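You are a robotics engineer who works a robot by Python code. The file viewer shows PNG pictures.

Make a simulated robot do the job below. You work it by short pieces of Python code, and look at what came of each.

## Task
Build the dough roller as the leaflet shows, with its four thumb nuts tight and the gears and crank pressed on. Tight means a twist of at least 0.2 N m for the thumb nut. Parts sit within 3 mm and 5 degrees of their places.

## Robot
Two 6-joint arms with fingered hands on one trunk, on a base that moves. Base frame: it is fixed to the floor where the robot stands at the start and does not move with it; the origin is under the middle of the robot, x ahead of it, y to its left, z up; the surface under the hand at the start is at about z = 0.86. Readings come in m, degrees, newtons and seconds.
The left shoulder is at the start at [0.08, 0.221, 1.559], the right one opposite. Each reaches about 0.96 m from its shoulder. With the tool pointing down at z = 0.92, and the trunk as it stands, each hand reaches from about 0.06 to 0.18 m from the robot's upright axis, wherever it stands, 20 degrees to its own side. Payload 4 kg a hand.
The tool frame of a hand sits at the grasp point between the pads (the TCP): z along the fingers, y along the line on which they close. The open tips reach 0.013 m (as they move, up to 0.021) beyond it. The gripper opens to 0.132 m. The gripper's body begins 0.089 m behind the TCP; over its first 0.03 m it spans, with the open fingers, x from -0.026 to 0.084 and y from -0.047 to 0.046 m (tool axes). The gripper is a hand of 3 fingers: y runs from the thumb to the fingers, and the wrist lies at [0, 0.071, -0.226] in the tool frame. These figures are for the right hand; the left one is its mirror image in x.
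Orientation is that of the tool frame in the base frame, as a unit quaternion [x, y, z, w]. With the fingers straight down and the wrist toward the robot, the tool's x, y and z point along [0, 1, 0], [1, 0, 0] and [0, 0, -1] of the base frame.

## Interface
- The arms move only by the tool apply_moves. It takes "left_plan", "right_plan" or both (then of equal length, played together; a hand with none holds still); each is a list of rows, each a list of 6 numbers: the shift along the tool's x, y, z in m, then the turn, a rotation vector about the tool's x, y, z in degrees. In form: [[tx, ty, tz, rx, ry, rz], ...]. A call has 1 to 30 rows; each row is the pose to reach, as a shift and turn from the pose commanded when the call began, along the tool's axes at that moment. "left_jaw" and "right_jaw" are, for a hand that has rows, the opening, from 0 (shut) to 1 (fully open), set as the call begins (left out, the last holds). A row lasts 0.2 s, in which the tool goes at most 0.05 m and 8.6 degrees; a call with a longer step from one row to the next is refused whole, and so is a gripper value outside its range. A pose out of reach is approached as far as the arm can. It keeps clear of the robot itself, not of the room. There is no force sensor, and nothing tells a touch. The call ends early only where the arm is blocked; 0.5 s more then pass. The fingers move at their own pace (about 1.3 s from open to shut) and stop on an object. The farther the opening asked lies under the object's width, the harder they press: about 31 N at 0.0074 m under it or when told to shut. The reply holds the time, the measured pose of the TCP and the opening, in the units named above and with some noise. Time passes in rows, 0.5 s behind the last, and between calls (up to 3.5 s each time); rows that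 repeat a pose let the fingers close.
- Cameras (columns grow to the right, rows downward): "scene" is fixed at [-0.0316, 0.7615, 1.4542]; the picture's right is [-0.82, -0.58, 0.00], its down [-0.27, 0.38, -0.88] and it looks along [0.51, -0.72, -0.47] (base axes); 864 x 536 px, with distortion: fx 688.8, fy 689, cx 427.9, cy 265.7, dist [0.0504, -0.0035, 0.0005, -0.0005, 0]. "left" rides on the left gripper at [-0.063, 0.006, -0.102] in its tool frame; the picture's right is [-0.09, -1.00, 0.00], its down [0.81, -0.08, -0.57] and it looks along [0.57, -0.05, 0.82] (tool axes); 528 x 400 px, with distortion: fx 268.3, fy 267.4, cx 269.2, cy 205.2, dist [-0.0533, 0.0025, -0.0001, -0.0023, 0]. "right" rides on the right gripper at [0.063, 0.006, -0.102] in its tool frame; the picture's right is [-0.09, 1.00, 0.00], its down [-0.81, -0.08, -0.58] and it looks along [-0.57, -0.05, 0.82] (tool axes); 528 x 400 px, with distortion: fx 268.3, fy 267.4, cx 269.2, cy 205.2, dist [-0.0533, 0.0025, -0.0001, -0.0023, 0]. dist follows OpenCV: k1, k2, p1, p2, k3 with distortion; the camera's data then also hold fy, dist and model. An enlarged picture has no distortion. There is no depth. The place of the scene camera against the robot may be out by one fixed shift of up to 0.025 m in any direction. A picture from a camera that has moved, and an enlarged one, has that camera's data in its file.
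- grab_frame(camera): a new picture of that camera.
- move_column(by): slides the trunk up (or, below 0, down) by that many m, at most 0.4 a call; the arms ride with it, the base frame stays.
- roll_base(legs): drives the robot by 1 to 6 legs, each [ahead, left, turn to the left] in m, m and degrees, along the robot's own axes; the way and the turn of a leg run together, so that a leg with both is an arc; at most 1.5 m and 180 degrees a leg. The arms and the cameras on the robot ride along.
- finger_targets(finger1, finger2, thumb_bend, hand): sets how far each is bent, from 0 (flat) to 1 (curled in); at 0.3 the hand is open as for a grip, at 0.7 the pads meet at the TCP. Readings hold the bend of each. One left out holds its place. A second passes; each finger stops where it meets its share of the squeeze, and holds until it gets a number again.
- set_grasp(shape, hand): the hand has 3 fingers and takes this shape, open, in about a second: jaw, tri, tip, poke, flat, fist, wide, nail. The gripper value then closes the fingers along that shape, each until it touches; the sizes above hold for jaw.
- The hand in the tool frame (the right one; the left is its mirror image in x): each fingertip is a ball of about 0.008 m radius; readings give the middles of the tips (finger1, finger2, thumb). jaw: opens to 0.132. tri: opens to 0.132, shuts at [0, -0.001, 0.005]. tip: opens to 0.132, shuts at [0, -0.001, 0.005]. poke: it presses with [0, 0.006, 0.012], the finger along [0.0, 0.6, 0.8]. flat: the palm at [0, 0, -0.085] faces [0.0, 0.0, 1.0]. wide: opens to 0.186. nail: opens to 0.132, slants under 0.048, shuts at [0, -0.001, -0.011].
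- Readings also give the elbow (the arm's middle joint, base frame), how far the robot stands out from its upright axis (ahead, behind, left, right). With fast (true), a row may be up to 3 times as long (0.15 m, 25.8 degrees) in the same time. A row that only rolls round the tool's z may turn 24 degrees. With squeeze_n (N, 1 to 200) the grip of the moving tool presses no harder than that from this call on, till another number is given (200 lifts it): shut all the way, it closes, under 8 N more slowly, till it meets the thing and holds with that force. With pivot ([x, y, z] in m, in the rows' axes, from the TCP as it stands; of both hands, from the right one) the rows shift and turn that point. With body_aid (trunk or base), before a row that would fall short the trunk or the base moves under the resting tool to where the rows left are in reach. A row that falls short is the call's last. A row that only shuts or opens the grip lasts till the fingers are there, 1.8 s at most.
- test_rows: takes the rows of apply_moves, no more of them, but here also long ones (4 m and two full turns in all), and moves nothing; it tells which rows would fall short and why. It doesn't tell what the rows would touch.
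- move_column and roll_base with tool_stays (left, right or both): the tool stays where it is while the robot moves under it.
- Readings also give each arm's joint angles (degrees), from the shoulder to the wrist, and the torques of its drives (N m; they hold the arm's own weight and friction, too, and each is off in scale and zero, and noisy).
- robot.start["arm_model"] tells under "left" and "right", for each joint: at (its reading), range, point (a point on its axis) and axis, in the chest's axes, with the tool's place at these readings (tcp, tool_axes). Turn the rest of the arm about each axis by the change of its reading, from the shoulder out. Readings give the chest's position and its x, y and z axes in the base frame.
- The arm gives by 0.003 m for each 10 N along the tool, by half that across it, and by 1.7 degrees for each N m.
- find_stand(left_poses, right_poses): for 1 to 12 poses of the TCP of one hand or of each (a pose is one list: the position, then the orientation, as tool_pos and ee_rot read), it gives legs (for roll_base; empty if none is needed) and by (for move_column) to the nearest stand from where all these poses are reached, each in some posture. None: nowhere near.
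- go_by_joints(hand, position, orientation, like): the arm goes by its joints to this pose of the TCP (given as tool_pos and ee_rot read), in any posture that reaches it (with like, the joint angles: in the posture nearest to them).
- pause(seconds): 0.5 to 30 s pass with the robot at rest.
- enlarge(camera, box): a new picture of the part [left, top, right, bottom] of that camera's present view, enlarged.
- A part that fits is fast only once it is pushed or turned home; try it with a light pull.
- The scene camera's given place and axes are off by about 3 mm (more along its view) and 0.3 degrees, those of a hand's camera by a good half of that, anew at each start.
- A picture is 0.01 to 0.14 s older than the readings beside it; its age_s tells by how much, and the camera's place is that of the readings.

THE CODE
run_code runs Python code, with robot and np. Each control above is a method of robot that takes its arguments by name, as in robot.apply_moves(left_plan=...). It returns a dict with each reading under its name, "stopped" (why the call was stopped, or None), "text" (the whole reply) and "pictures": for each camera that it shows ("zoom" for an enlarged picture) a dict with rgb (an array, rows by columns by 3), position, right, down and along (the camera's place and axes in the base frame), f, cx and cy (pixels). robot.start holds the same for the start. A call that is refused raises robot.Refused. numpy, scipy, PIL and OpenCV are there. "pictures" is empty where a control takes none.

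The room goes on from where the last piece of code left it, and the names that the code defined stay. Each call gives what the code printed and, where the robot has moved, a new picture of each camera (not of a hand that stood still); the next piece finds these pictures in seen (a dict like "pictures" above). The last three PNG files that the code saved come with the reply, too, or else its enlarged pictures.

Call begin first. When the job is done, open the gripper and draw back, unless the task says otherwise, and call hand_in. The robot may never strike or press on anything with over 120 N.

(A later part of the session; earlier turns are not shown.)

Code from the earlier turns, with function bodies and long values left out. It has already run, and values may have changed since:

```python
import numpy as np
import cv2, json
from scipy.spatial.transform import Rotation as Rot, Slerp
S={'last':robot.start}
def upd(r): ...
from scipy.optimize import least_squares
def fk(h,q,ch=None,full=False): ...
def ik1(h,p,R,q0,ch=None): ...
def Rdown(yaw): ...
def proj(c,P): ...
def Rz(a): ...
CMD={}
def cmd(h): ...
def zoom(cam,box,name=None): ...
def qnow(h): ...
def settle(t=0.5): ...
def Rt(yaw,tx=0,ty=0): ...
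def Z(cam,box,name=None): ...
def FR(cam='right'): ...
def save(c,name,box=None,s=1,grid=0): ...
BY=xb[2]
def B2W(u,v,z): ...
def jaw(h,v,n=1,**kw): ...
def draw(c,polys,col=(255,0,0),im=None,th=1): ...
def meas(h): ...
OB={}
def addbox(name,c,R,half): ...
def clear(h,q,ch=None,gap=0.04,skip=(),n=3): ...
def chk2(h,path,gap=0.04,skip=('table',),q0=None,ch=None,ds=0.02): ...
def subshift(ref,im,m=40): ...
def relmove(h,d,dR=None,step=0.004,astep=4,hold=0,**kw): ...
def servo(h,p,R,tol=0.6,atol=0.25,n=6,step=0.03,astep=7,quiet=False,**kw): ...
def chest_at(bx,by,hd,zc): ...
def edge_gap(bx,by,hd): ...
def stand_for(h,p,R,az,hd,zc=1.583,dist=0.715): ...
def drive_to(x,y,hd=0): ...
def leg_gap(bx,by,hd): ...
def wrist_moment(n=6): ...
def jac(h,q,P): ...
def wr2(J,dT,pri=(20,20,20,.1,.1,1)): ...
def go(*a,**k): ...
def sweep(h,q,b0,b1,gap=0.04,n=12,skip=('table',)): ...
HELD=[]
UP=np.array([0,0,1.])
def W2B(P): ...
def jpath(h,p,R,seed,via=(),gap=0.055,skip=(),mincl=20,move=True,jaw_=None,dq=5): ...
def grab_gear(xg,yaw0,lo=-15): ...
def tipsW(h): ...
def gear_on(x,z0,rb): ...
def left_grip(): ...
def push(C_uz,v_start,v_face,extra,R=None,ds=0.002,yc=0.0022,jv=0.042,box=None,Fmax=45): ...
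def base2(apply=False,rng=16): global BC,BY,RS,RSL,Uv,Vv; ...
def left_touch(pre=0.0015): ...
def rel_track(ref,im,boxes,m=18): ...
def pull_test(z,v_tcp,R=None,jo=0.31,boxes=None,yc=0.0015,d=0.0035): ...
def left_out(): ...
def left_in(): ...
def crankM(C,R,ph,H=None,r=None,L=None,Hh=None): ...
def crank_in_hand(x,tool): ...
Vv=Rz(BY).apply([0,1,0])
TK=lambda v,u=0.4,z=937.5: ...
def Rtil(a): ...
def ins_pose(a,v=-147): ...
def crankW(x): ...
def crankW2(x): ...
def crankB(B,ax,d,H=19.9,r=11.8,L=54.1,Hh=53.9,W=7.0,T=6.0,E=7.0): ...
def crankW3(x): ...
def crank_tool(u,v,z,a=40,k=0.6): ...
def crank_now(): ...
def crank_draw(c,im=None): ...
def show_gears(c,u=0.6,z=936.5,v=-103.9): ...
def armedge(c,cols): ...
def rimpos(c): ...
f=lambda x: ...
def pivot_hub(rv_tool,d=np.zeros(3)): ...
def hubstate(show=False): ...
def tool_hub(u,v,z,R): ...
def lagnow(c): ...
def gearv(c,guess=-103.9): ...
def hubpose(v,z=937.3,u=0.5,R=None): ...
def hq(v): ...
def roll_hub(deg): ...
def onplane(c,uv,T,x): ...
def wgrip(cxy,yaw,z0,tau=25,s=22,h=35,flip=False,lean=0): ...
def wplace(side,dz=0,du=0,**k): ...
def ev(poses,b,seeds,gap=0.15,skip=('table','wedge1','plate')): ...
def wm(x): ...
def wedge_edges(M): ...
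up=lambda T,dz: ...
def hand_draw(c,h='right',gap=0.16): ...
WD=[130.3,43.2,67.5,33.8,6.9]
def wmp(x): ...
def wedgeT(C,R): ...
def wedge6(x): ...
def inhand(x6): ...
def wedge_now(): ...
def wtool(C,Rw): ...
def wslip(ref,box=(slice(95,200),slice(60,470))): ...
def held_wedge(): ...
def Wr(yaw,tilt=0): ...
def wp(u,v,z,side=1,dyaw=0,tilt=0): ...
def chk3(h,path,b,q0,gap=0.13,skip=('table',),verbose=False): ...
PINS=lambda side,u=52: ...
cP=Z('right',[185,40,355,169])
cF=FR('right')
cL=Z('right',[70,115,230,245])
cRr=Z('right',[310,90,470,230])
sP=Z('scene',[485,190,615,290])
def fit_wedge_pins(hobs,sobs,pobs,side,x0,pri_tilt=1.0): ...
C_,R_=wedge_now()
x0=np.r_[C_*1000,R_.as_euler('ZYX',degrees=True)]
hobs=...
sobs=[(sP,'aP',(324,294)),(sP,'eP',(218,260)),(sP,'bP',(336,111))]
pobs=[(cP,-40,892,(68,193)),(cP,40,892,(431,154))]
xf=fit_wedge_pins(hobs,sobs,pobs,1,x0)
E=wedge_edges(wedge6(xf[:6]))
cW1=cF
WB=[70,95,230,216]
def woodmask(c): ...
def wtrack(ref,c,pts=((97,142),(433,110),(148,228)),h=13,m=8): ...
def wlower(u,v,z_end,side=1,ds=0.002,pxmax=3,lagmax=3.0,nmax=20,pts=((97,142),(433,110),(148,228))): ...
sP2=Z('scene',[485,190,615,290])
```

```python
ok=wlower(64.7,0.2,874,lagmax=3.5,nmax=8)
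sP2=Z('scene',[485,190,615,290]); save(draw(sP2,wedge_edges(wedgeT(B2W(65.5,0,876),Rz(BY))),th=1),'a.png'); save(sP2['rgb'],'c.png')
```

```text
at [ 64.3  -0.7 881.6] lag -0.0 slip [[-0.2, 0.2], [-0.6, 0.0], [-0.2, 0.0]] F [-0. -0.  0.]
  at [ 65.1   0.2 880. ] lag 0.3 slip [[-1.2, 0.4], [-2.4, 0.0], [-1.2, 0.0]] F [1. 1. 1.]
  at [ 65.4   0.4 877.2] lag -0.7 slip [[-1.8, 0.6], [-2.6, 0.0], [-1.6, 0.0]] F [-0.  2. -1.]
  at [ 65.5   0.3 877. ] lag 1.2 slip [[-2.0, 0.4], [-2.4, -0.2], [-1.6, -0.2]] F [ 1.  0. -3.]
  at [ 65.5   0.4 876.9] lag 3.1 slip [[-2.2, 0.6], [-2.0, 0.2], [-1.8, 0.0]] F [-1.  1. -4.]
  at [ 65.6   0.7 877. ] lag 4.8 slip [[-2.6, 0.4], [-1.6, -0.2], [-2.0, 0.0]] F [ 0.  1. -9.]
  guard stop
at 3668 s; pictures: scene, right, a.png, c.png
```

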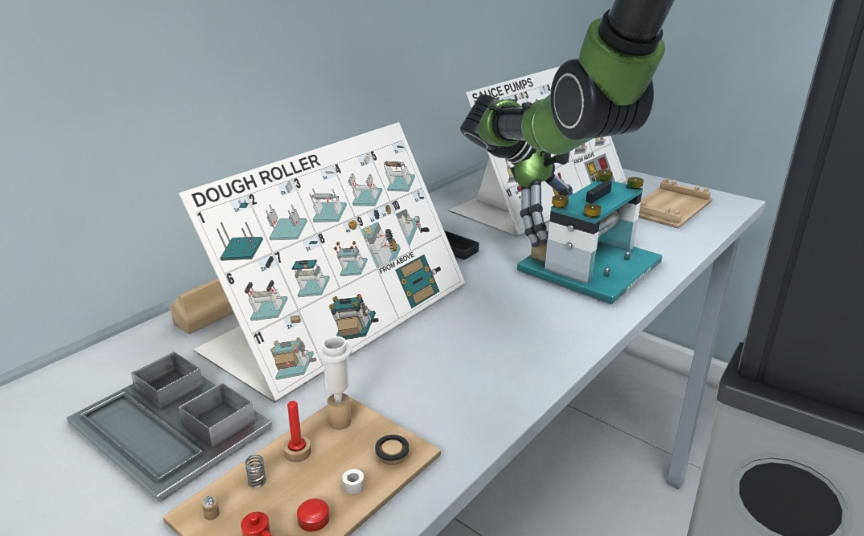

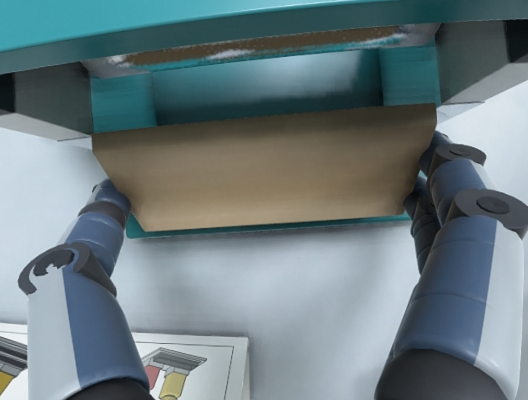

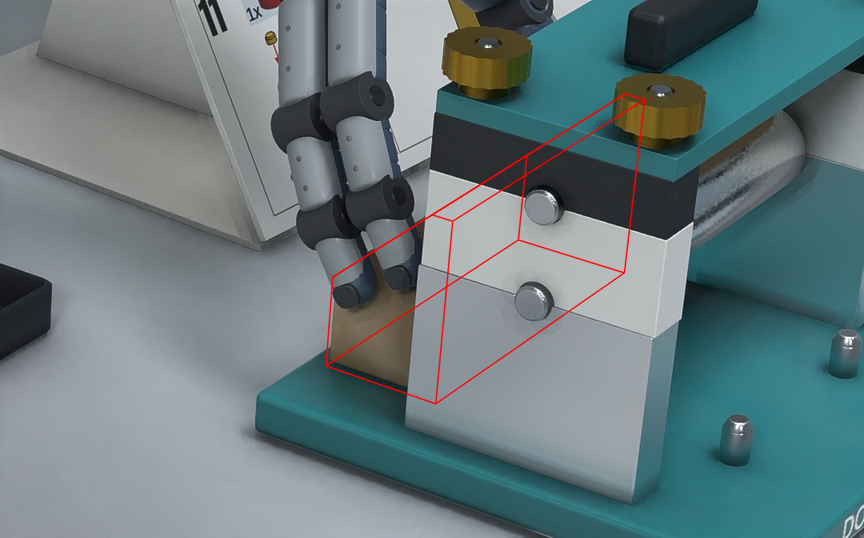

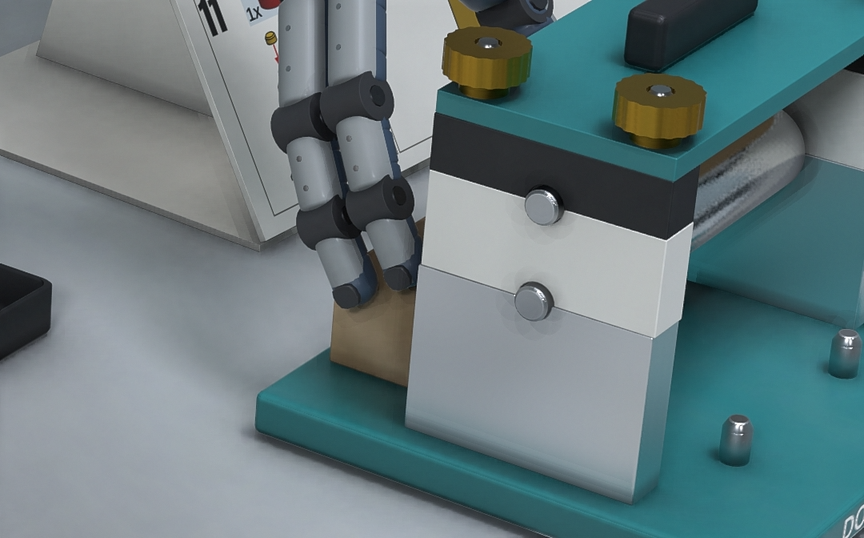

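```python
T0=wrist_moment(2); ref=FR('right'); sref=sP2
for i in range(3):
    relmove('right',-UP*0.002); pm=meas('right')[0]; F=Rz(-BY).apply(wr2(jac('right',qnow('right'),pm),wrist_moment(2)-T0)[:3]); s=Z('scene',[485,190,615,290])
    print(W2B(wedge_now()[0]),F.round(0),wtrack(ref,FR('right')).tolist(),subshift(sref['rgb'][335:392,312:400],s['rgb'][335:392,312:400],8)[0].round(1))
relmove('right',UP*0.009); jaw('right',0.84,n=4); HELD[:]=[]; settle()
p,R=meas('right'); CMD['right']=(p,R)
go('right',[(p+R.apply([0,0,-0.04]),R)],step=0.01,quiet=True); settle()
s=Z('scene',[500,215,580,277]); save(draw(s,wedge_edges(wedgeT(B2W(65.5,0,876),Rz(BY))),th=1),'a.png'); save(s['rgb'],'b.png'); sW1=s
```

```text
[ 65.1   0.6 877.2] [ 1. -0. -6.] [[-0.8, -0.4], [0.6, -0.4], [-0.4, 0.0]] [-0.  0.]
[ 65.7  -0.  876.1] [ 3.  1. -9.] [[-2.8, -1.4], [2.2, -2.6], [-1.2, -0.4]] [0. 0.]
[ 65.9  -0.1 875.6] [  2.   3. -11.] [[-4.4, -2.2], [3.4, -3.8], [-2.0, -0.8]] [-0.  0.]
at 3679 s; pictures: scene, right, a.png, b.png
```

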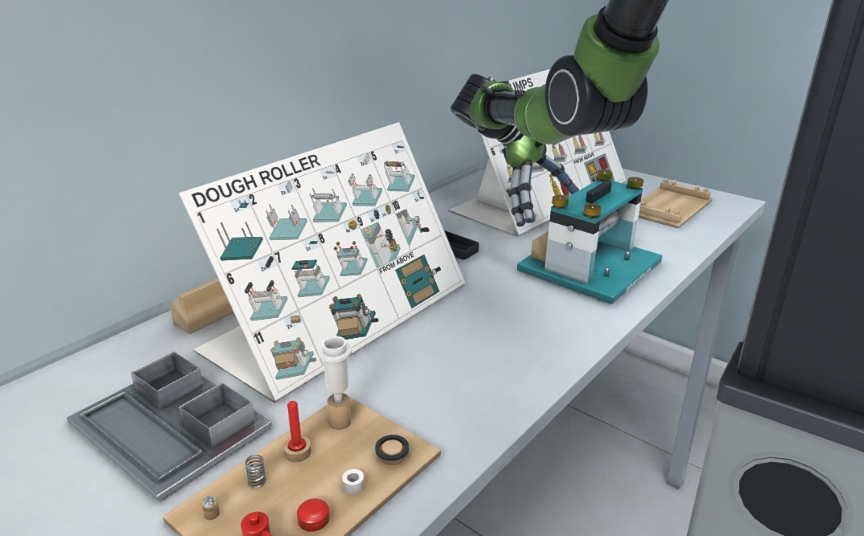

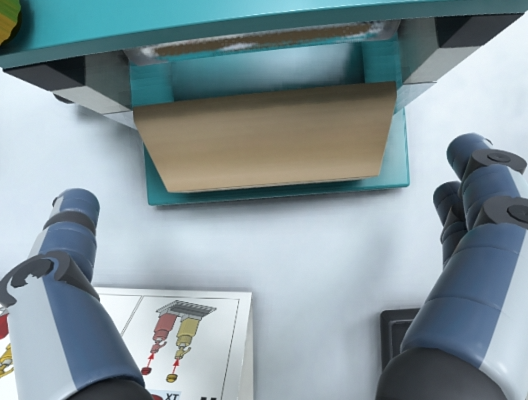

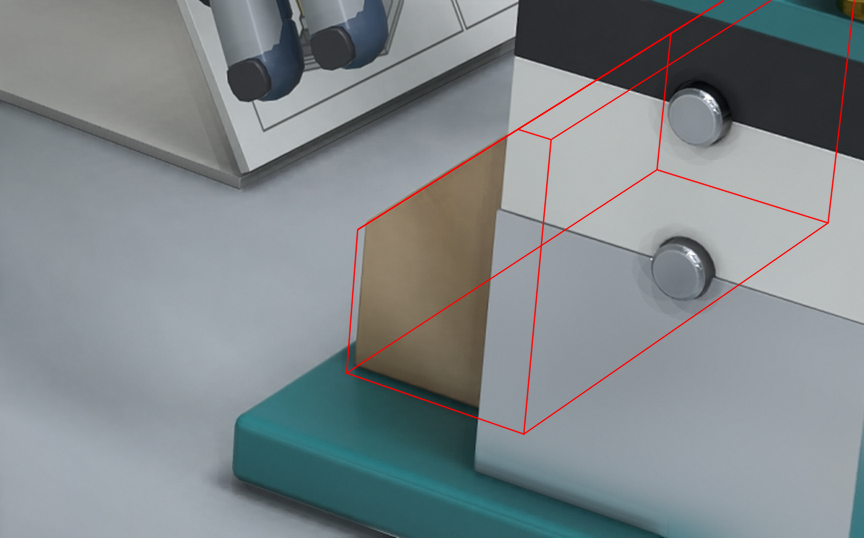

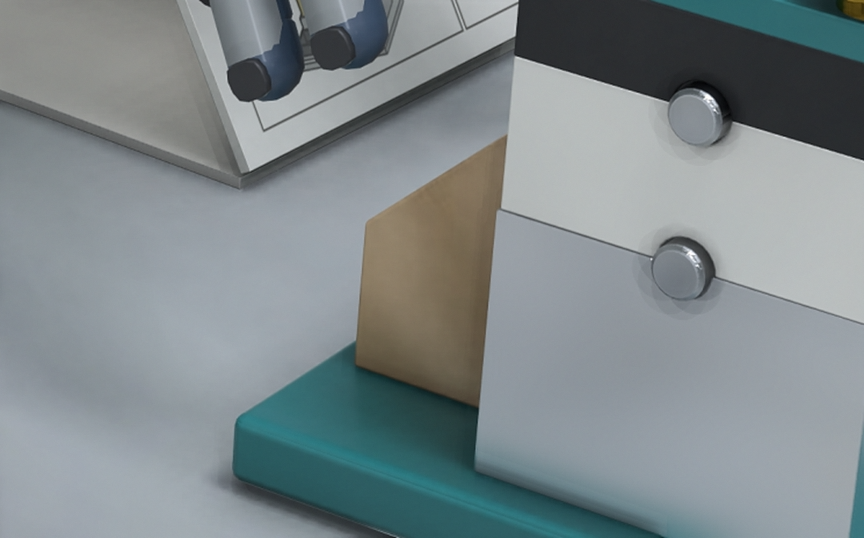

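```python
def boxedges(u0,u1,v0,v1,z0,z1):
    P=lambda u,v,z:B2W(u,v,z); sq=lambda z:np.array([P(u0,v0,z),P(u1,v0,z),P(u1,v1,z),P(u0,v1,z),P(u0,v0,z)])
    return [sq(z0),sq(z1)]+[np.array([P(u,v,z0),P(u,v,z1)]) for u in (u0,u1) for v in (v0,v1)]
MACH=boxedges(-95,95,-100,100,860,876)+boxedges(-40,40,71,89,876,937.5)+boxedges(-40,40,-89,-71,876,937.5)
EW=wedge_edges(wedgeT(B2W(65.5,0,876),Rz(BY)))
s=Z('scene',[505,205,625,305]); save(draw(s,MACH,col=(0,255,0),im=draw(s,EW)),'a.png')
cl_=Z('right',[110,80,290,216]); cr_=Z('right',[260,60,440,196]); 
save(np.vstack([np.hstack([cl_['rgb'],cr_['rgb']]),np.hstack([draw(c,MACH,col=(0,255,0),im=draw(c,EW)) for c in (cl_,cr_)])]),'b.png')
```

```text
at 3679 s; pictures: a.png, b.png
```

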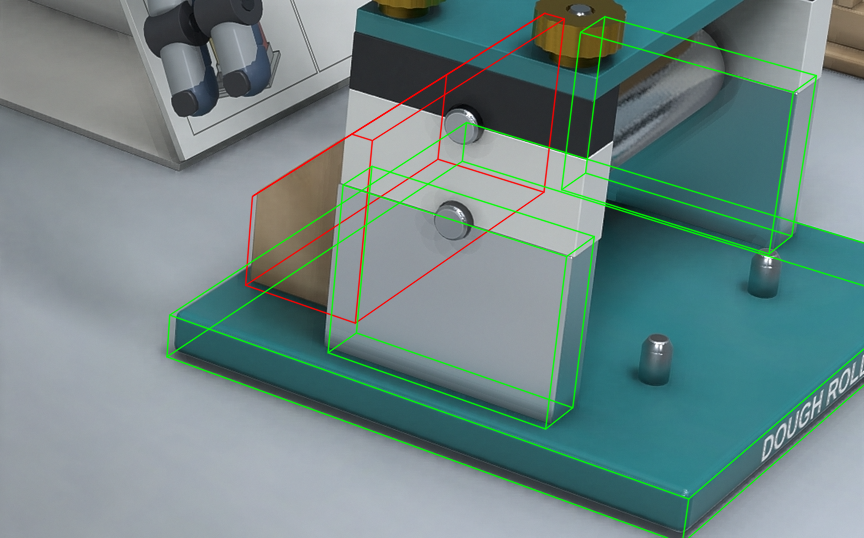

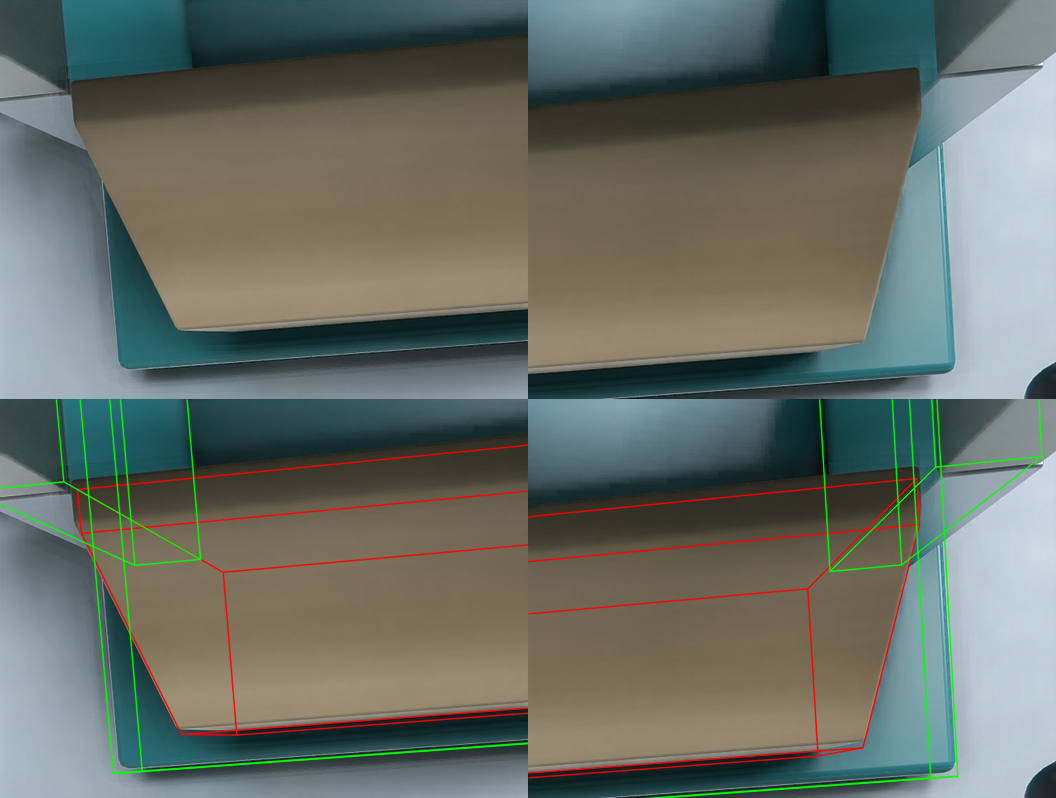

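```python
hobs=[(cl_,'bN',(72,81)),(cl_,'cN',(75,123)),(cl_,'dN',(177,329)),(cr_,'bP',(391,68)),(cr_,'cP',(393,114)),(cr_,'dP',(336,342))]
sobs=[(sW1,'eP',(356,366)),(sW1,'dP',(366,223))]
x0=np.r_[B2W(65.5,0,876)*1000,BY,0,0]
xs=fit_wedge_pins(hobs,sobs,[],1,x0,pri_tilt=0.5)
print(S['last']['right_finger_gap'])
```

```text
wedge [ 64.2  -0.1 877.4] [-0.01 -0.01 -0.03] pins du,dv,dyaw,dz [-0.  0. -0.  0.] scene off [ 0.5  0.5 -0.4] 
 sd [0.31 0.19 0.22 0.14 0.3  0.33 3.   3.   2.   0.7  0.49 0.82 0.61] res [-0.4 -0.8  0.2  0.8  0.2 -0.  -0.2 -0.2  0.2  0.3 -0.2 -0.1 -0.6  0.3  0.4 -0.2]
0.1575
at 3679 s; pictures: none, as the robot has not moved
```

```python
Gp=wgrip(B2W(64.3,0,0)[:2],BY,0.877,tau=34,s=20,h=41)
e,cl,q=chk2('right',[Gp],gap=0.157,skip=('table',))
CMD['right']=meas('right'); go('right',[Gp],step=0.008,quiet=True); servo('right',*Gp,n=2,step=0.004)
jaw('right',0.75,n=2,squeeze_n=40); jaw('right',0.5,n=4,squeeze_n=40); settle(); print(S['last']['right_finger_gap'])
T0=wrist_moment(2); CB=(slice(330,412),slice(335,470))
for i in range(9):
    relmove('right',-UP*0.002); pm=meas('right')[0]; F=Rz(-BY).apply(wr2(jac('right',qnow('right'),pm),wrist_moment(2)-T0)[:3]); s=Z('scene',[500,215,580,277])
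    print(W2B(pm),F.round(0),S['last']['right_finger_gap'],subshift(sW1['rgb'][CB],s['rgb'][CB],12)[0].round(1))
    if F[2]<-38 or Gp[0][2]-pm[2]>0.008: break
npush=i+1; save(s['rgb'],'a.png')
```

```text
[ 0.438 -0.319  0.922] q [  34.   18.    0.   56.  -51.  -84. -121.] err 0.0 margin 28 clear (4, 'blockL', 'tip')
right at [ 0.4384 -0.3193  0.923 ] off [ 0.2 -0.2  0.9] 0.18 n 2 gap 0.1575 q [34.4, 17.6, 0.0, 58.1, -50.6, -84.5, -122.1]
0.1239
[ 65.4  -0.3 923.1] [-1.  0. -7.] 0.1239 [-4.7  2.1]
[ 65.5  -0.2 923. ] [  2.   2. -12.] 0.1238 [-4.8  2.1]
[ 65.5  -0.2 922.7] [  2.   0. -19.] 0.1239 [-4.8  2.1]
[ 65.4  -0.2 921.7] [  3.   1. -22.] 0.1239 [-4.8  2.1]
[ 65.4  -0.3 921.5] [  3.   0. -28.] 0.1238 [-4.9  2.1]
[ 65.5  -0.1 921.1] [  4.   2. -31.] 0.1237 [-5.   2.2]
[ 65.7  -0.2 920.1] [  2.   1. -32.] 0.1236 [-4.9  2.2]
[ 66.   -1.1 918.9] [  2.   0. -33.] 0.1235 [-5.1  2.2]
[ 67.5  -0.9 917.9] [  3.  -0. -35.] 0.1234 [-5.2  2.3]
at 3701 s; pictures: scene, right, left, a.png
```

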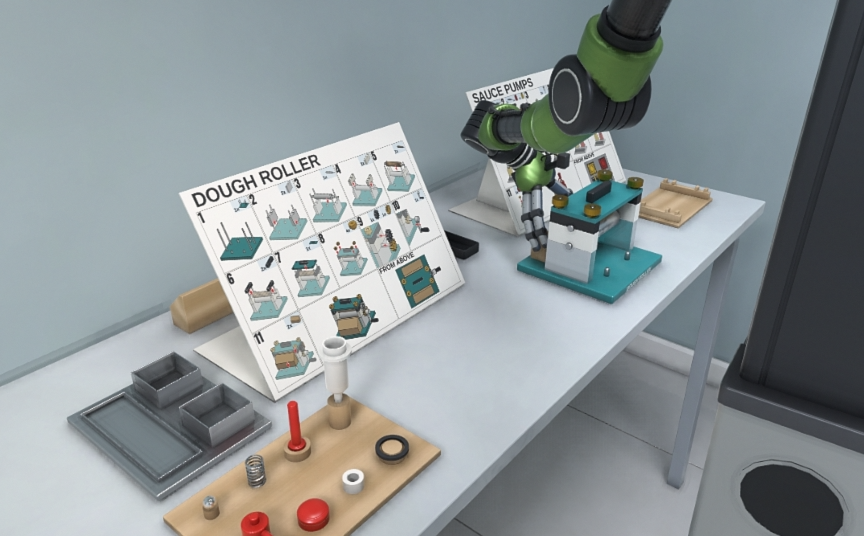

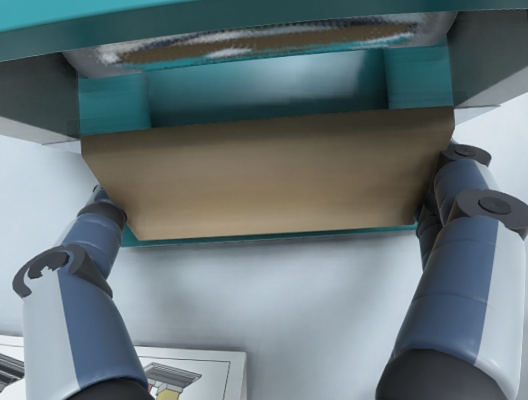

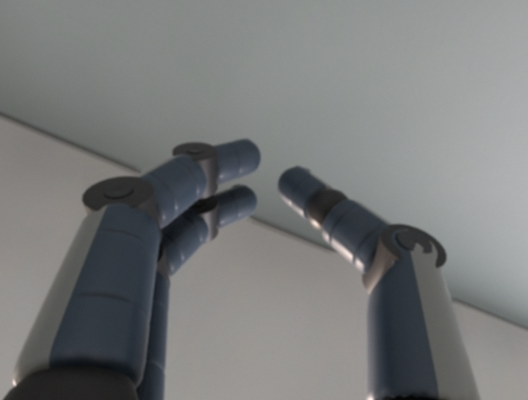

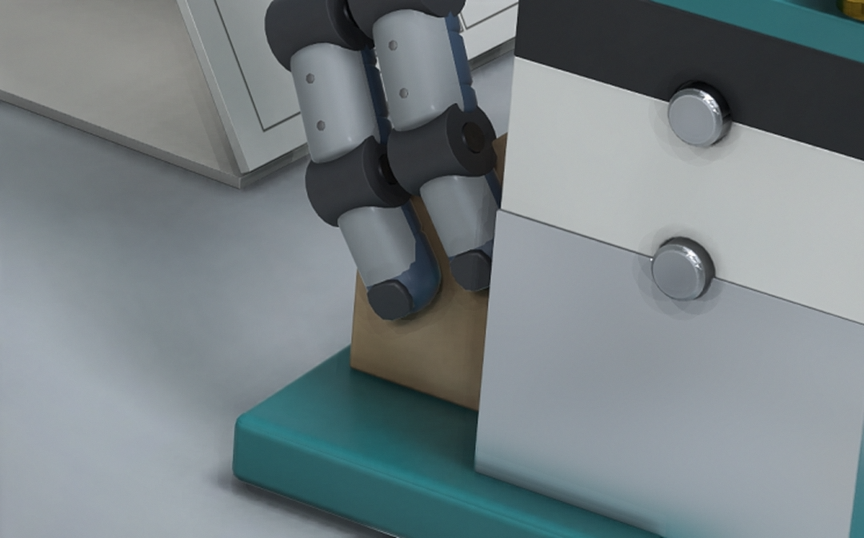

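```python
relmove('right',UP*0.011); jaw('right',0.84,n=4,squeeze_n=20); settle()
p,R=meas('right'); CMD['right']=(p,R)
addbox('wedgeR',B2W(65,0,910),Rz(BY),[0.022,0.065,0.034])
pa=[(p+R.apply([0,0,-0.045]),R),(B2W(100,10,1010),Rot.from_rotvec(Vv*np.radians(-15))*R),(B2W(95,30,1075),Rdown(85))]
e,cl,q=chk2('right',pa,gap=0.157,skip=('table','wedgeR')); assert e<0.3
go('right',pa[:1],step=0.01,quiet=True); go('right',pa[1:],step=0.02,quiet=True); settle(); print(base2())
s=Z('scene',[500,215,580,277]); print(subshift(sW1['rgb'][CB],s['rgb'][CB],12)[0].round(1))
```

```text
[ 0.463 -0.321  0.952] q [  33.   21.    0.   57.  -50.  -88. -124.] err 0.0 margin 27 clear (10, 'blockL', 'tip')
   [ 0.474 -0.312  1.01 ] q [  34.   11.    0.   86.  -43.  -90. -128.] err 0.0 margin 25 clear (32, 'blockL', 'tip')
   [ 0.47  -0.292  1.075] q [  37.    1.    0.  111.  -33.  -89. -128.] err 0.0 margin 25 clear (36, 'nut0', 'tip')
(array([ 0.05, -0.1 , -0.04]), array([ 0.2,  0.2,  0. , 16.1,  3.3,  0.1]))
[-4.4  2. ]
at 3709 s; pictures: scene, right, left, 11338_zoom.png, 11339_zoom.png
```

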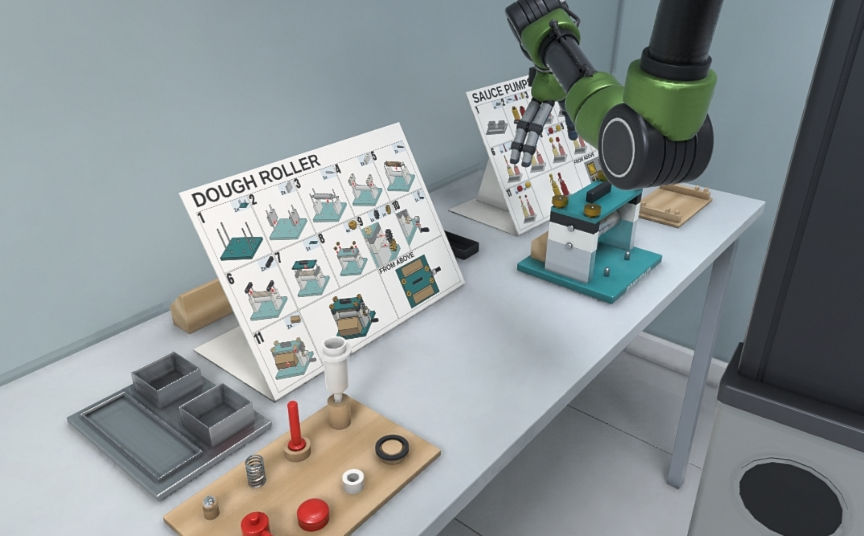

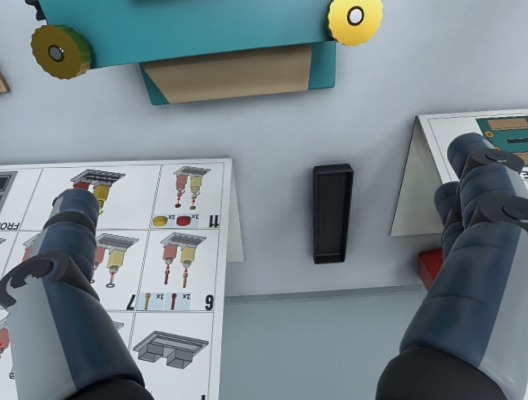

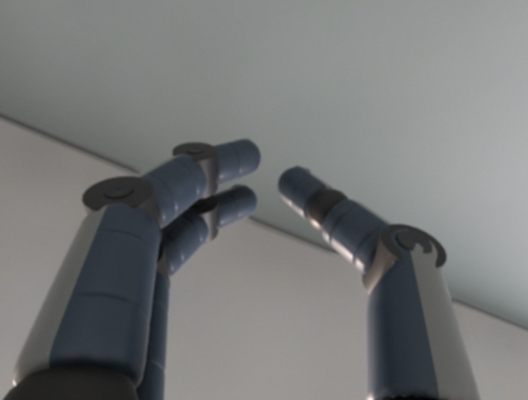

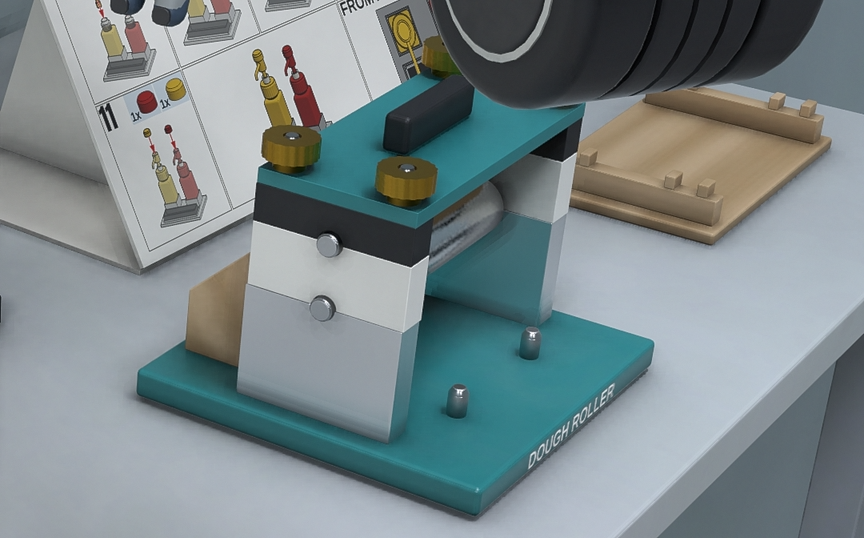

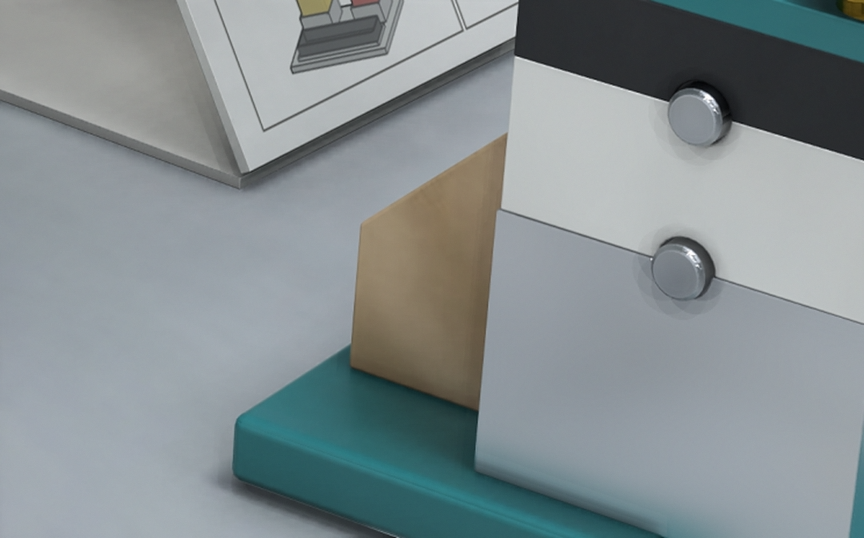

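```python
import time
W2C=np.array([0.8111,0.1839]); W2Y=-3.9
def wide_grip(yaw,tx,ty,dy=0,h=19,C=None,Y=None):
    C=W2C if C is None else C; Y=W2Y if Y is None else Y
    R=Rt(Y+yaw,tx,ty); tip=np.r_[C,0.8597+h/1000]+Rz(Y).apply([0,dy/1000,0]); return tip-R.apply([0,0,0.005]),R
addbox('wedge2',np.r_[W2C+[-0.012,0],0.894],Rz(W2Y),[0.009,0.065,0.034])
t=time.time(); res=[]
for yaw,txs in ((0,(-10,-18)),(180,(-6,-14))):
  for tx in txs:
    for ty in ((0,-15,-30) if yaw==0 else (0,15,30)):
        G=wide_grip(yaw,tx,ty,dy=abs(ty)*0.4); w=G[0]+G[1].apply([0,0.071,-0.226])
        for b in ([0.2,0.26,0,1.583],[0.21,0.45,0,1.583],[0.22,0.55,0,1.583],[0.22,0.68,0,1.583],[0.22,0.78,0,1.583]):
            sd=[[0,35,0,35,0,-80,0]] if yaw==0 else [[10,35,0,35,10,-40,160],[-10,35,0,35,-10,-40,-160]]
            r=ev([G,up(G,0.03)],b,sd,gap=0.06,skip=('table','wedge2'))
            if r: res.append((r[0],yaw,tx,ty,b,w.round(3),r[1][0][0],round(r[1][0][1]),r[1][0][2].round(0)))
res.sort(key=lambda x:-x[0])
for r in res[:14]: print(r)
print(time.time()-t,[ (round(edge_gap(*b[:3]),3),round(leg_gap(*b[:3]),3)) for b in ([0.2,0.26,0],[0.22,0.55,0],[0.22,0.78,0])])
```

```text
(17, 0, -18, -30, [0.22, 0.55, 0, 1.583], array([0.816, 0.317, 1.088]), (17, 'leaf1', 'tube'), 24, array([  2.,  34.,   0.,  26., -27., -86.,  16.]))
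(16, 0, -18, 0, [0.2, 0.26, 0, 1.583], array([0.807, 0.184, 1.12 ]), (16, 'stand1', 'fing'), 23, array([-15.,  38.,   0.,  25.,   7., -84.,  17.]))
(9, 180, -14, 0, [0.2, 0.26, 0, 1.583], array([0.798, 0.185, 1.12 ]), (9, 'leaf1', 'tube'), 19, array([ -16.,   34.,    0.,   32.,  -13.,  -42., -153.]))
(9, 180, -14, 15, [0.22, 0.68, 0, 1.583], array([0.803, 0.253, 1.112]), (9, 'wall', 'fing'), 7, array([ 22.,  41.,   0.,  17., -10., -29., 165.]))
(9, 180, -14, 30, [0.22, 0.55, 0, 1.583], array([0.807, 0.317, 1.088]), (9, 'wall', 'fing'), 14, array([   2.,   30.,    0.,   32.,  -43.,  -43., -158.]))
(6, 0, -18, 0, [0.22, 0.55, 0, 1.583], array([0.807, 0.184, 1.12 ]), (6, 'leaf1', 'tube'), 25, array([ 16.,  31.,   0.,  38.,  -5., -90., -11.]))
(6, 180, -6, 30, [0.22, 0.55, 0, 1.583], array([0.774, 0.317, 1.084]), (6, 'leaf1', 'cone'), 12, array([   2.,   21.,    0.,   47.,  -44.,  -39., -160.]))
(2, 0, -18, 0, [0.21, 0.45, 0, 1.583], array([0.807, 0.184, 1.12 ]), (2, 'leaf1', 'tube'), 23, array([  5.,  28.,   0.,  42.,  -1., -92.,  -1.]))
(0, 0, -18, -15, [0.21, 0.45, 0, 1.583], array([0.812, 0.253, 1.112]), (0, 'leaf1', 'tube'), 24, array([ -2.,  30.,   0.,  37., -12., -91.,  11.]))
(0, 180, -14, 0, [0.22, 0.55, 0, 1.583], array([0.798, 0.185, 1.12 ]), (0, 'leaf1', 'tube'), 9, array([ 16.,  28.,   0.,  42.,   8., -45., 163.]))
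(-2, 0, -18, -15, [0.22, 0.55, 0, 1.583], array([0.812, 0.253, 1.112]), (-2, 'leaf1', 'tube'), 25, array([  9.,  29.,   0.,  40., -16., -90.,   1.]))
(-5, 180, -6, 30, [0.21, 0.45, 0, 1.583], array([0.774, 0.317, 1.084]), (-4, 'leaf1', 'cone'), 26, array([ -10.,   26.,    0.,   39.,  -49.,  -45., -146.]))
(-6, 180, -14, 15, [0.21, 0.45, 0, 1.583], array([0.803, 0.253, 1.112]), (-6, 'leaf1', 'tube'), 7, array([  -2.,   28.,    0.,   41.,  -23.,  -46., -165.]))
(-12, 180, -6, 0, [0.22, 0.68, 0, 1.583], array([0.765, 0.187, 1.116]), (-12, 'leaf1', 'cone'), 26, array([ 30.,  36.,   0.,  28.,  25., -35., 136.]))
6.863169193267822 [(0.109, 0.57), (0.114, 0.28), (0.133, 0.05)]
at 3709 s; pictures: none, as the robot has not moved
```

```python
t=time.time(); res=[]
for yaw,txs in ((0,(-8,-16)),(180,(-4,-12))):
  for tx in txs:
    for ty in ((0,-20,-38) if yaw==0 else (0,20,38)):
        G=wide_grip(yaw,tx,ty,dy=abs(ty)*0.45); w=G[0]+G[1].apply([0,0.071,-0.226])
        for az in (20,-15,-30,-45,-58):
          for dist in (0.70,):
            c=[stand_for('right',G[0],G[1],az,hd,1.583,dist) for hd in (0,10,20,30,40,50,60)]; c=[b for b in c if b is not None and edge_gap(*b[:3])>0.04 and leg_gap(*b[:3])>0.04 and abs(az-b[2])<100]
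            if not c: continue
            b=min(c,key=lambda b:abs(b[2])); rel=((W2Y+yaw-az+180)%360)-180
            r=ev([G,up(G,0.03)],b,[[b[2]-az,35,0,35,-20,-70,float(np.clip(-rel,-165,165))]],gap=0.06,skip=('table','wedge2'))
            if r: res.append((r[0],yaw,tx,ty,az,b.round(3),w.round(3),clear('right',r[1][0][2],chest_at(*b),0.06,('table','wedge2'),2),round(r[1][0][1]),r[1][0][2].round(0)))
res.sort(key=lambda x:-x[0])
for r in res[:12]: print(r)
print(time.time()-t)
```

```text
(22, 0, -16, -38, -15, array([0.282, 0.693, 0.   , 1.583]), array([0.827, 0.349, 1.069]), [(22, 'stand1', 'fing'), (31, 'wall', 'fing')], 29, array([ 15.,  26.,   0.,  37., -39., -86.,   9.]))
(22, 0, -16, -38, -30, array([ 0.207,  0.705, 40.   ,  1.583]), array([0.827, 0.349, 1.069]), [(22, 'stand1', 'fing'), (31, 'wall', 'fing')], 35, array([ 70.,  26.,   0.,  37., -45., -77.,  -1.]))
(19, 0, -16, -20, -30, array([0.293, 0.752, 0.   , 1.583]), array([0.822, 0.275, 1.106]), [(19, 'stand1', 'fing'), (26, 'leaf1', 'tube')], 33, array([ 30.,  30.,   0.,  37., -28., -82., -14.]))
(15, 180, -4, 38, -45, array([ 0.211,  0.764, 50.   ,  1.583]), array([0.768, 0.349, 1.064]), [(15, 'wall', 'fing'), (32, 'stand1', 'fing')], 12, array([ 95.,  25.,   0.,  37.,   2., -12., 124.]))
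(13, 0, -16, 0, 20, array([0.237, 0.223, 0.   , 1.583]), array([0.816, 0.184, 1.12 ]), [(13, 'leaf1', 'tube'), (18, 'stand1', 'fing')], 25, array([-20.,  31.,   0.,  37.,   9., -90.,  22.]))
(13, 0, -16, 0, -30, array([0.276, 0.667, 0.   , 1.583]), array([0.816, 0.184, 1.12 ]), [(13, 'leaf1', 'tube'), (18, 'stand1', 'fing')], 25, array([ 30.,  31.,   0.,  37., -10., -90., -24.]))
(13, 180, -4, 38, 20, array([0.24 , 0.407, 0.   , 1.583]), array([0.768, 0.349, 1.064]), [(13, 'leaf1', 'tube'), (15, 'wall', 'fing')], 35, array([ -20.,   25.,    0.,   37.,  -60.,  -53., -135.]))
(10, 0, -16, 0, -15, array([0.223, 0.54 , 0.   , 1.583]), array([0.816, 0.184, 1.12 ]), [(10, 'leaf1', 'tube'), (18, 'stand1', 'fing')], 23, array([ 15.,  31.,   0.,  37.,  -5., -92., -10.]))
(10, 180, -12, 20, -45, array([ 0.21 ,  0.72 , 50.   ,  1.583]), array([0.796, 0.276, 1.105]), [(10, 'wall', 'fing'), (21, 'leaf1', 'cone')], 12, array([ 95.,  30.,   0.,  37.,   8., -33., 129.]))
(8, 180, -12, 20, -30, array([0.268, 0.753, 0.   , 1.583]), array([0.796, 0.276, 1.105]), [(8, 'leaf1', 'cone'), (10, 'wall', 'fing')], 18, array([ 30.,  30.,   0.,  37.,  -7., -33., 154.]))
(7, 0, -8, -20, -15, array([0.278, 0.624, 0.   , 1.583]), array([0.855, 0.272, 1.103]), [(7, 'wall', 'wrist'), (19, 'leaf1', 'tube')], 19, array([ 15.,  29.,   0.,  37., -23., -96.,  -2.]))
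(7, 0, -8, -38, -15, array([ 0.281,  0.671, 10.   ,  1.583]), array([0.86 , 0.345, 1.067]), [(7, 'wall', 'wrist'), (25, 'stand1', 'fing')], 22, array([ 25.,  25.,   0.,  37., -38., -93.,   9.]))
3.173495054244995
at 3709 s; pictures: none, as the robot has not moved
```

```python
addbox('mtray',[0.645,0.39,0.88],Rz(-5),[0.10,0.09,0.022]); addbox('mustard',[0.55,0.85,0.94],Rz(-5),[0.12,0.12,0.09])
BW=[0.27,0.69,0,1.58]
G=wide_grip(0,-15,-35,dy=14,h=19)
def rel(T,d,tx=None,ty=None,yaw=0): return T[0]+np.array(d),(T[1] if tx is None else Rt(W2Y+yaw,tx,ty))
app=[rel(G,[-0.17,0.12,0.30],-45,-25),rel(G,[-0.02,0.08,0.20],-30,-30),rel(G,[0,0.035,0.085],-18,-35),rel(G,[0,0.02,0.05]),G]
print(edge_gap(*BW[:3]),leg_gap(*BW[:3]))
print(chk3('right',app,BW,[15,10,0,90,-39,-86,9],gap=0.062,skip=('table','wedge2'),verbose=True))
print(chk3('right',app[-3:],BW,[15,26,0,37,-39,-86,9],gap=0.062,skip=[k for k in OB if k!='wedge2'],verbose=True))
qpre,e=ik1('right',*app[0],[15,0,0,100,-39,-86,9],chest_at(*BW)); print(qpre.round(0),e)
P,Q=fk('right',qpre); print(P)
jpath('right',P,Rot.from_matrix(Q),qpre,gap=0.157,move=False)
print(sweep('right',qpre,[0.09,0.22,0.8],[0.1,0.6,0],gap=0.062),sweep('right',qpre,[0.1,0.6,0],BW[:3],gap=0.062))
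qL=qnow('left'); print(clear('left',qL,chest_at(*BW),0.01,())) ; print(clear('left',np.array([35,102,0,110,6,-100,-60.]),chest_at(*BW),0.01,()),fk('left',np.array([35,102,0,110,6,-100,-60.]))[0])
```

```text
0.07546214561375832 0.14000000000000015
    [  10.    5.    0.  104.  -34. -113.  -16.] 0.0 2 (-2, 'leaf1', 'fing')
    [  12.   16.    0.   68.  -37. -103.   -4.] 0.0 2 (-2, 'leaf1', 'fing')
    [ 14.  21.   0.  55. -36. -98.   0.] 0.0 2 (-2, 'leaf1', 'fing')
    [ 16.  29.   0.  33. -37. -86.   7.] 0.0 2 (-2, 'leaf1', 'fing')
(np.float64(0.0), 2, (-2, 'leaf1', 'fing'), array([ 16.,  29.,   0.,  33., -37., -86.,   7.]))
    [ 14.  21.   0.  55. -36. -98.   0.] 0.0 14 (10, 'wedge2', 'tip')
    [ 16.  29.   0.  33. -37. -86.   7.] 0.0 14 (8, 'wedge2', 'fing')
(np.float64(0.0), 14, (8, 'wedge2', 'fing'), array([ 16.,  29.,   0.,  33., -37., -86.,   7.]))
[  16.  -23.    0.  146.  -25. -110.  -24.] 7.014893410367081e-09
[ 0.4668 -0.1441  1.1812]
q1 [  16.  -23.    0.  146.  -25. -110.  -24.] margin 1 clear (67, 'nut1', 'tip') range [ 0.47 -0.28  1.08] [ 0.5  -0.14  1.18] 22
not moved
(147, 'nut0', 'fing') (93, 'leaf1', 'tip')
[(133, 'wall', 'tip'), (497, 'mustard', 'upper'), (662, 'table', 'upper')]
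[(224, 'wall', 'tip'), (497, 'mustard', 'upper'), (662, 'table', 'upper')] [0.5378 0.5878 2.1226]
at 3709 s; pictures: none, as the robot has not moved
```

```python
def P_(x,y,z,tx,ty,yaw=0): return np.array([x,y,z]),Rt(W2Y+yaw,tx,ty)
app=[P_(0.64,0.42,1.08,-55,-25),P_(0.76,0.40,1.03,-35,-30),P_(0.808,0.33,0.99,-24,-35),rel(G,[0,0.04,0.075],-17,-35),rel(G,[0,0.02,0.045]),G]
print(chk3('right',app,BW,[15,-10,0,110,-39,-86,9],gap=0.062,skip=('table','wedge2'),verbose=True))
qpre,e=ik1('right',*app[0],[15,-10,0,110,-39,-86,9],chest_at(*BW)); print(qpre.round(0),e)
P,Q=fk('right',qpre); print(P)
jpath('right',P,Rot.from_matrix(Q),qpre,gap=0.062,move=False)
for b0,b1 in (([0.09,0.22,0.8],[0.02,0.22,0]),([0.02,0.22,0],[0.02,0.69,0]),([0.09,0.22,0],[0.09,0.69,0]),([0.09,0.69,0],BW[:3])): print(b0,b1,sweep('right',qpre,b0,b1,gap=0.062,n=25))
```

```text
[  -8.   -5.    0.  105.  -30. -109.    5.] 0.0 6 (97, 'mtray', 'tip')
    [   1.    9.    0.   81.  -34. -108.    2.] 0.0 6 (46, 'wall', 'fing')
    [  11.   17.    0.   65.  -36. -103.   -2.] 0.0 6 (33, 'wall', 'fing')
    [ 14.  22.   0.  54. -36. -97.   1.] 0.0 6 (31, 'wall', 'fing')
    [ 16.  29.   0.  33. -37. -86.   7.] 0.0 6 (21, 'stand1', 'fing')
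(np.float64(0.0), 6, (21, 'stand1', 'fing'), array([ 16.,  29.,   0.,  33., -37., -86.,   7.]))
[-14. -36.   0. 131. -28. -88.  14.] 9.105478184807072e-09
[ 0.4642 -0.045   1.0784]
q1 [-14. -36.   0. 131. -28. -88.  14.] margin 16 clear (58, 'nut0', 'tip') range [ 0.46 -0.28  1.05] [ 0.53 -0.05  1.08] 30
not moved
[0.09, 0.22, 0.8] [0.02, 0.22, 0] (147, 'leaf1', 'tip')
[0.02, 0.22, 0] [0.02, 0.69, 0] (79, 'pumpkit', 'tip')
[0.09, 0.22, 0] [0.09, 0.69, 0] (47, 'pumpkit', 'fing')
[0.09, 0.69, 0] [0.27, 0.69, 0] (101, 'pumpred', 'fing')
at 3709 s; pictures: none, as the robot has not moved
```

```python
legs_=[[0.09,0.58,0],[0.27,0.63,0],BW[:3]]
print([sweep('right',qpre,a,b,gap=0.062,n=20) for a,b in zip([[0.09,0.22,0.8]]+legs_[:-1],legs_)])
L1S=Z('scene',[170,110,480,410]); PK=Z('scene',[60,330,450,536])
upd(robot.set_grasp(shape='jaw',hand='right')); CMD.clear(); jaw('right',0.47,n=2,squeeze_n=20)
assert jpath('right',P,Rot.from_matrix(Q),qpre,gap=0.062)
PL,QL=fk('left',np.array([35,102,0,110,6,-100,-60.])); assert jpath('left',PL,Rot.from_matrix(QL),[35,102,0,110,6,-100,-60],gap=0.01)
r=drive_to(0.09,0.58,0); print(meas('right')[0],qnow('right'))
```

```text
[(47, 'pumpkit', 'fing'), (46, 'pumpkit', 'fing'), (66, 'leaf1', 'tip')]
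q1 [-14. -36.   0. 131. -28. -88.  14.] margin 16 clear (58, 'nut0', 'tip') range [ 0.46 -0.28  1.05] [ 0.53 -0.05  1.08] 30
Traceback (most recent call last):
  File "code191", line 11, in jpath
    CMD[h]=meas(h); go(h,P,quiet=True,astep=7,step=0.035,**({} if jaw_ is None else dict(jaw=jaw_))); CMD[h]=meas(h); return True
                    ~~^^^^^^^^^^^^^^^^^^^^^^^^^^^^^^^^^^^^^^^^^^^^^^^^^^^^^^^^^^^^^^^^^^^^^^^^^^^^^^
  File "code121", line 5, in go
    if not _go(*a,**k): raise Short('move fell short')
           ~~~^^^^^^^^
  File "code6", line 24, in go
    a={h+'_plan':rel(h,ch)}
                 ~~~^^^^^^
  File "code327", line 4, in rel
    def rel(T,d,tx=None,ty=None,yaw=0): return T[0]+np.array(d),(T[1] if tx is None else Rt(W2Y+yaw,tx,ty))
                                                    ~~~~~~~~^^^
ValueError: setting an array element with a sequence. The requested array has an inhomogeneous shape after 2 dimensions. The detected shape was (30, 2) + inhomogeneous part.
at 3712 s; pictures: scene, right, 11343_zoom.png, 11344_zoom.png
```

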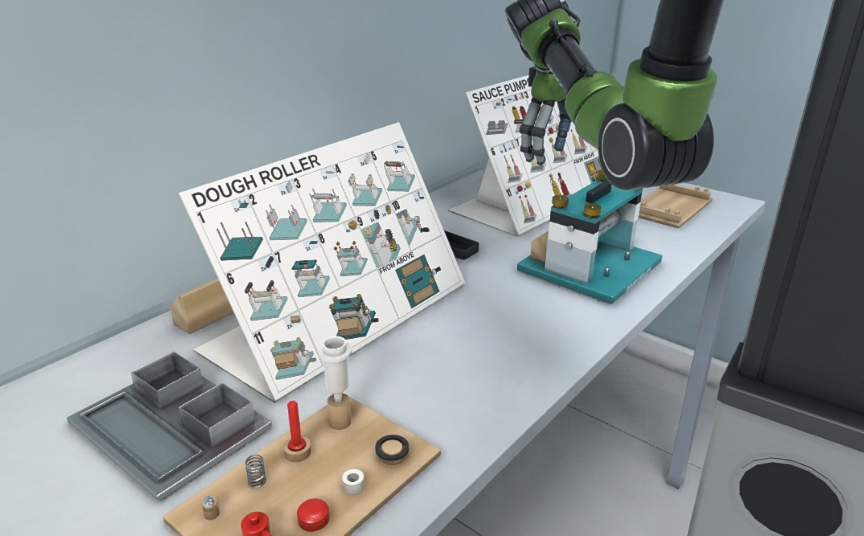

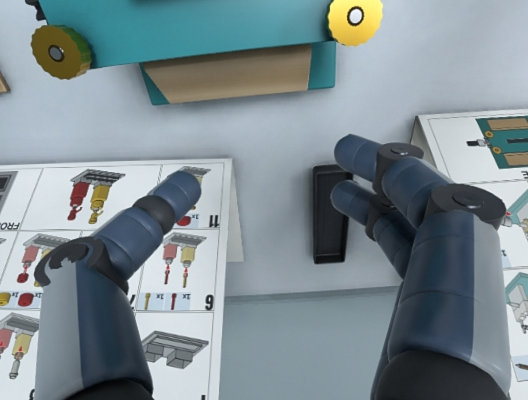

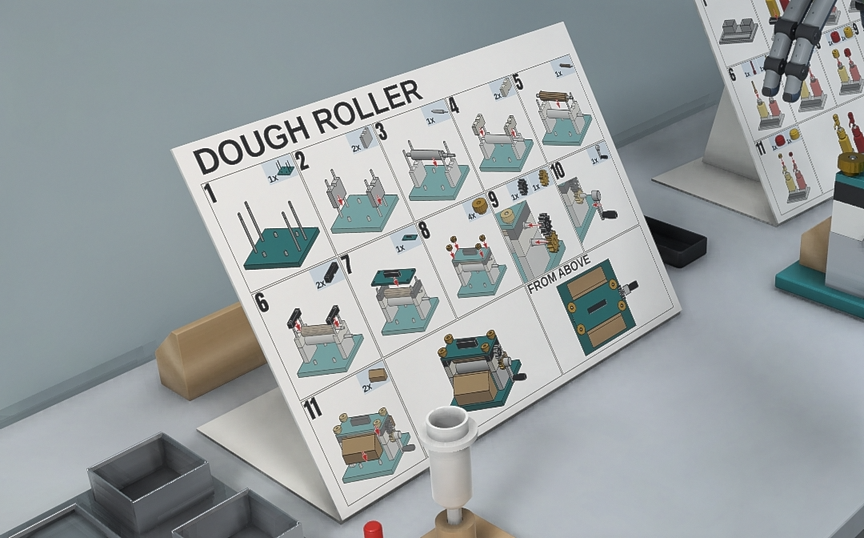

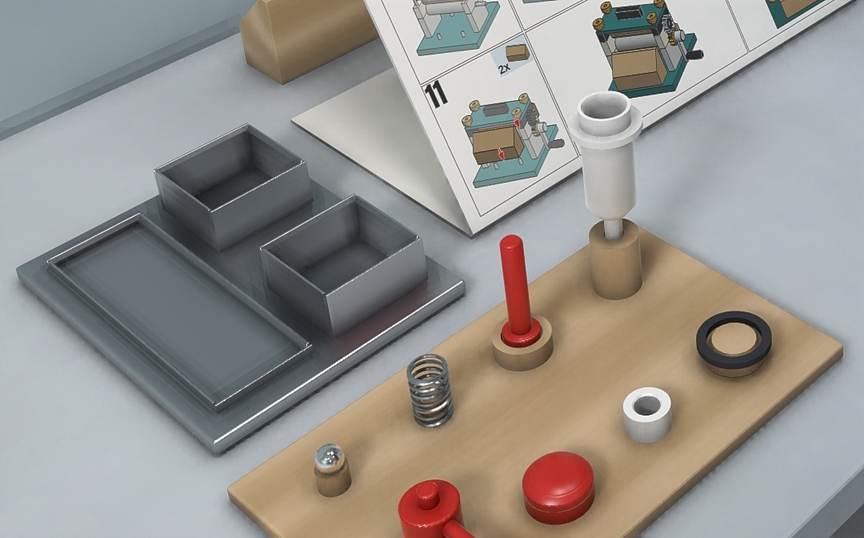

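```python
import linecache
shifted=rel
def rel(h,poses):
    p0,R0=cmd(h)
    return [list(map(float,np.r_[R0.inv().apply(p-p0),(R0.inv()*R).as_rotvec(degrees=True)])) for p,R in poses]
import re,types
defs={}
for k in list(linecache.cache):
    if re.fullmatch(r'code\d+',k):
        for l in linecache.getlines(k):
            m=re.match(r'def (\w+)\(',l)
            if m: defs.setdefault(m.group(1),[]).append(int(k[4:]))
print('not functions now:',[n for n in defs if not isinstance(globals().get(n),types.FunctionType)])
print('redefined lately:',{n:v for n,v in defs.items() if max(v)>=270 and min(v)<270})
```

```text
not functions now: []
redefined lately: {'rel': [6, 327, 331], 'inhand': [46, 304]}
at 3712 s; pictures: none, as the robot has not moved
```

```python
assert jpath('right',P,Rot.from_matrix(Q),qpre,gap=0.062)
PL,QL=fk('left',np.array([35,102,0,110,6,-100,-60.])); assert jpath('left',PL,Rot.from_matrix(QL),[35,102,0,110,6,-100,-60],gap=0.01)
r=drive_to(0.09,0.58,0); print(meas('right')[0],qnow('right'))
```

```text
q1 [-14. -36.   0. 131. -28. -88.  14.] margin 16 clear (58, 'nut0', 'tip') range [ 0.46 -0.28  1.05] [ 0.53 -0.05  1.08] 30
q1 [  35.  102.    0.  110.    6. -100.  -60.] margin 14 clear (305, 'wall', 'tip') range [0.53 0.59 2.05] [0.61 0.65 2.12] 4
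edge 0.246 leg 0.25
None [] [0.0903, 0.5904, 1.1] [0.475, 0.29, 0.512, 0.329] [0.09, 0.5886, 1.5789]
[0.466  0.3254 1.079 ] [-14.5 -35.4   0.  131.4 -28.1 -88.5  14. ]
at 3724 s; pictures: scene, right, left
```

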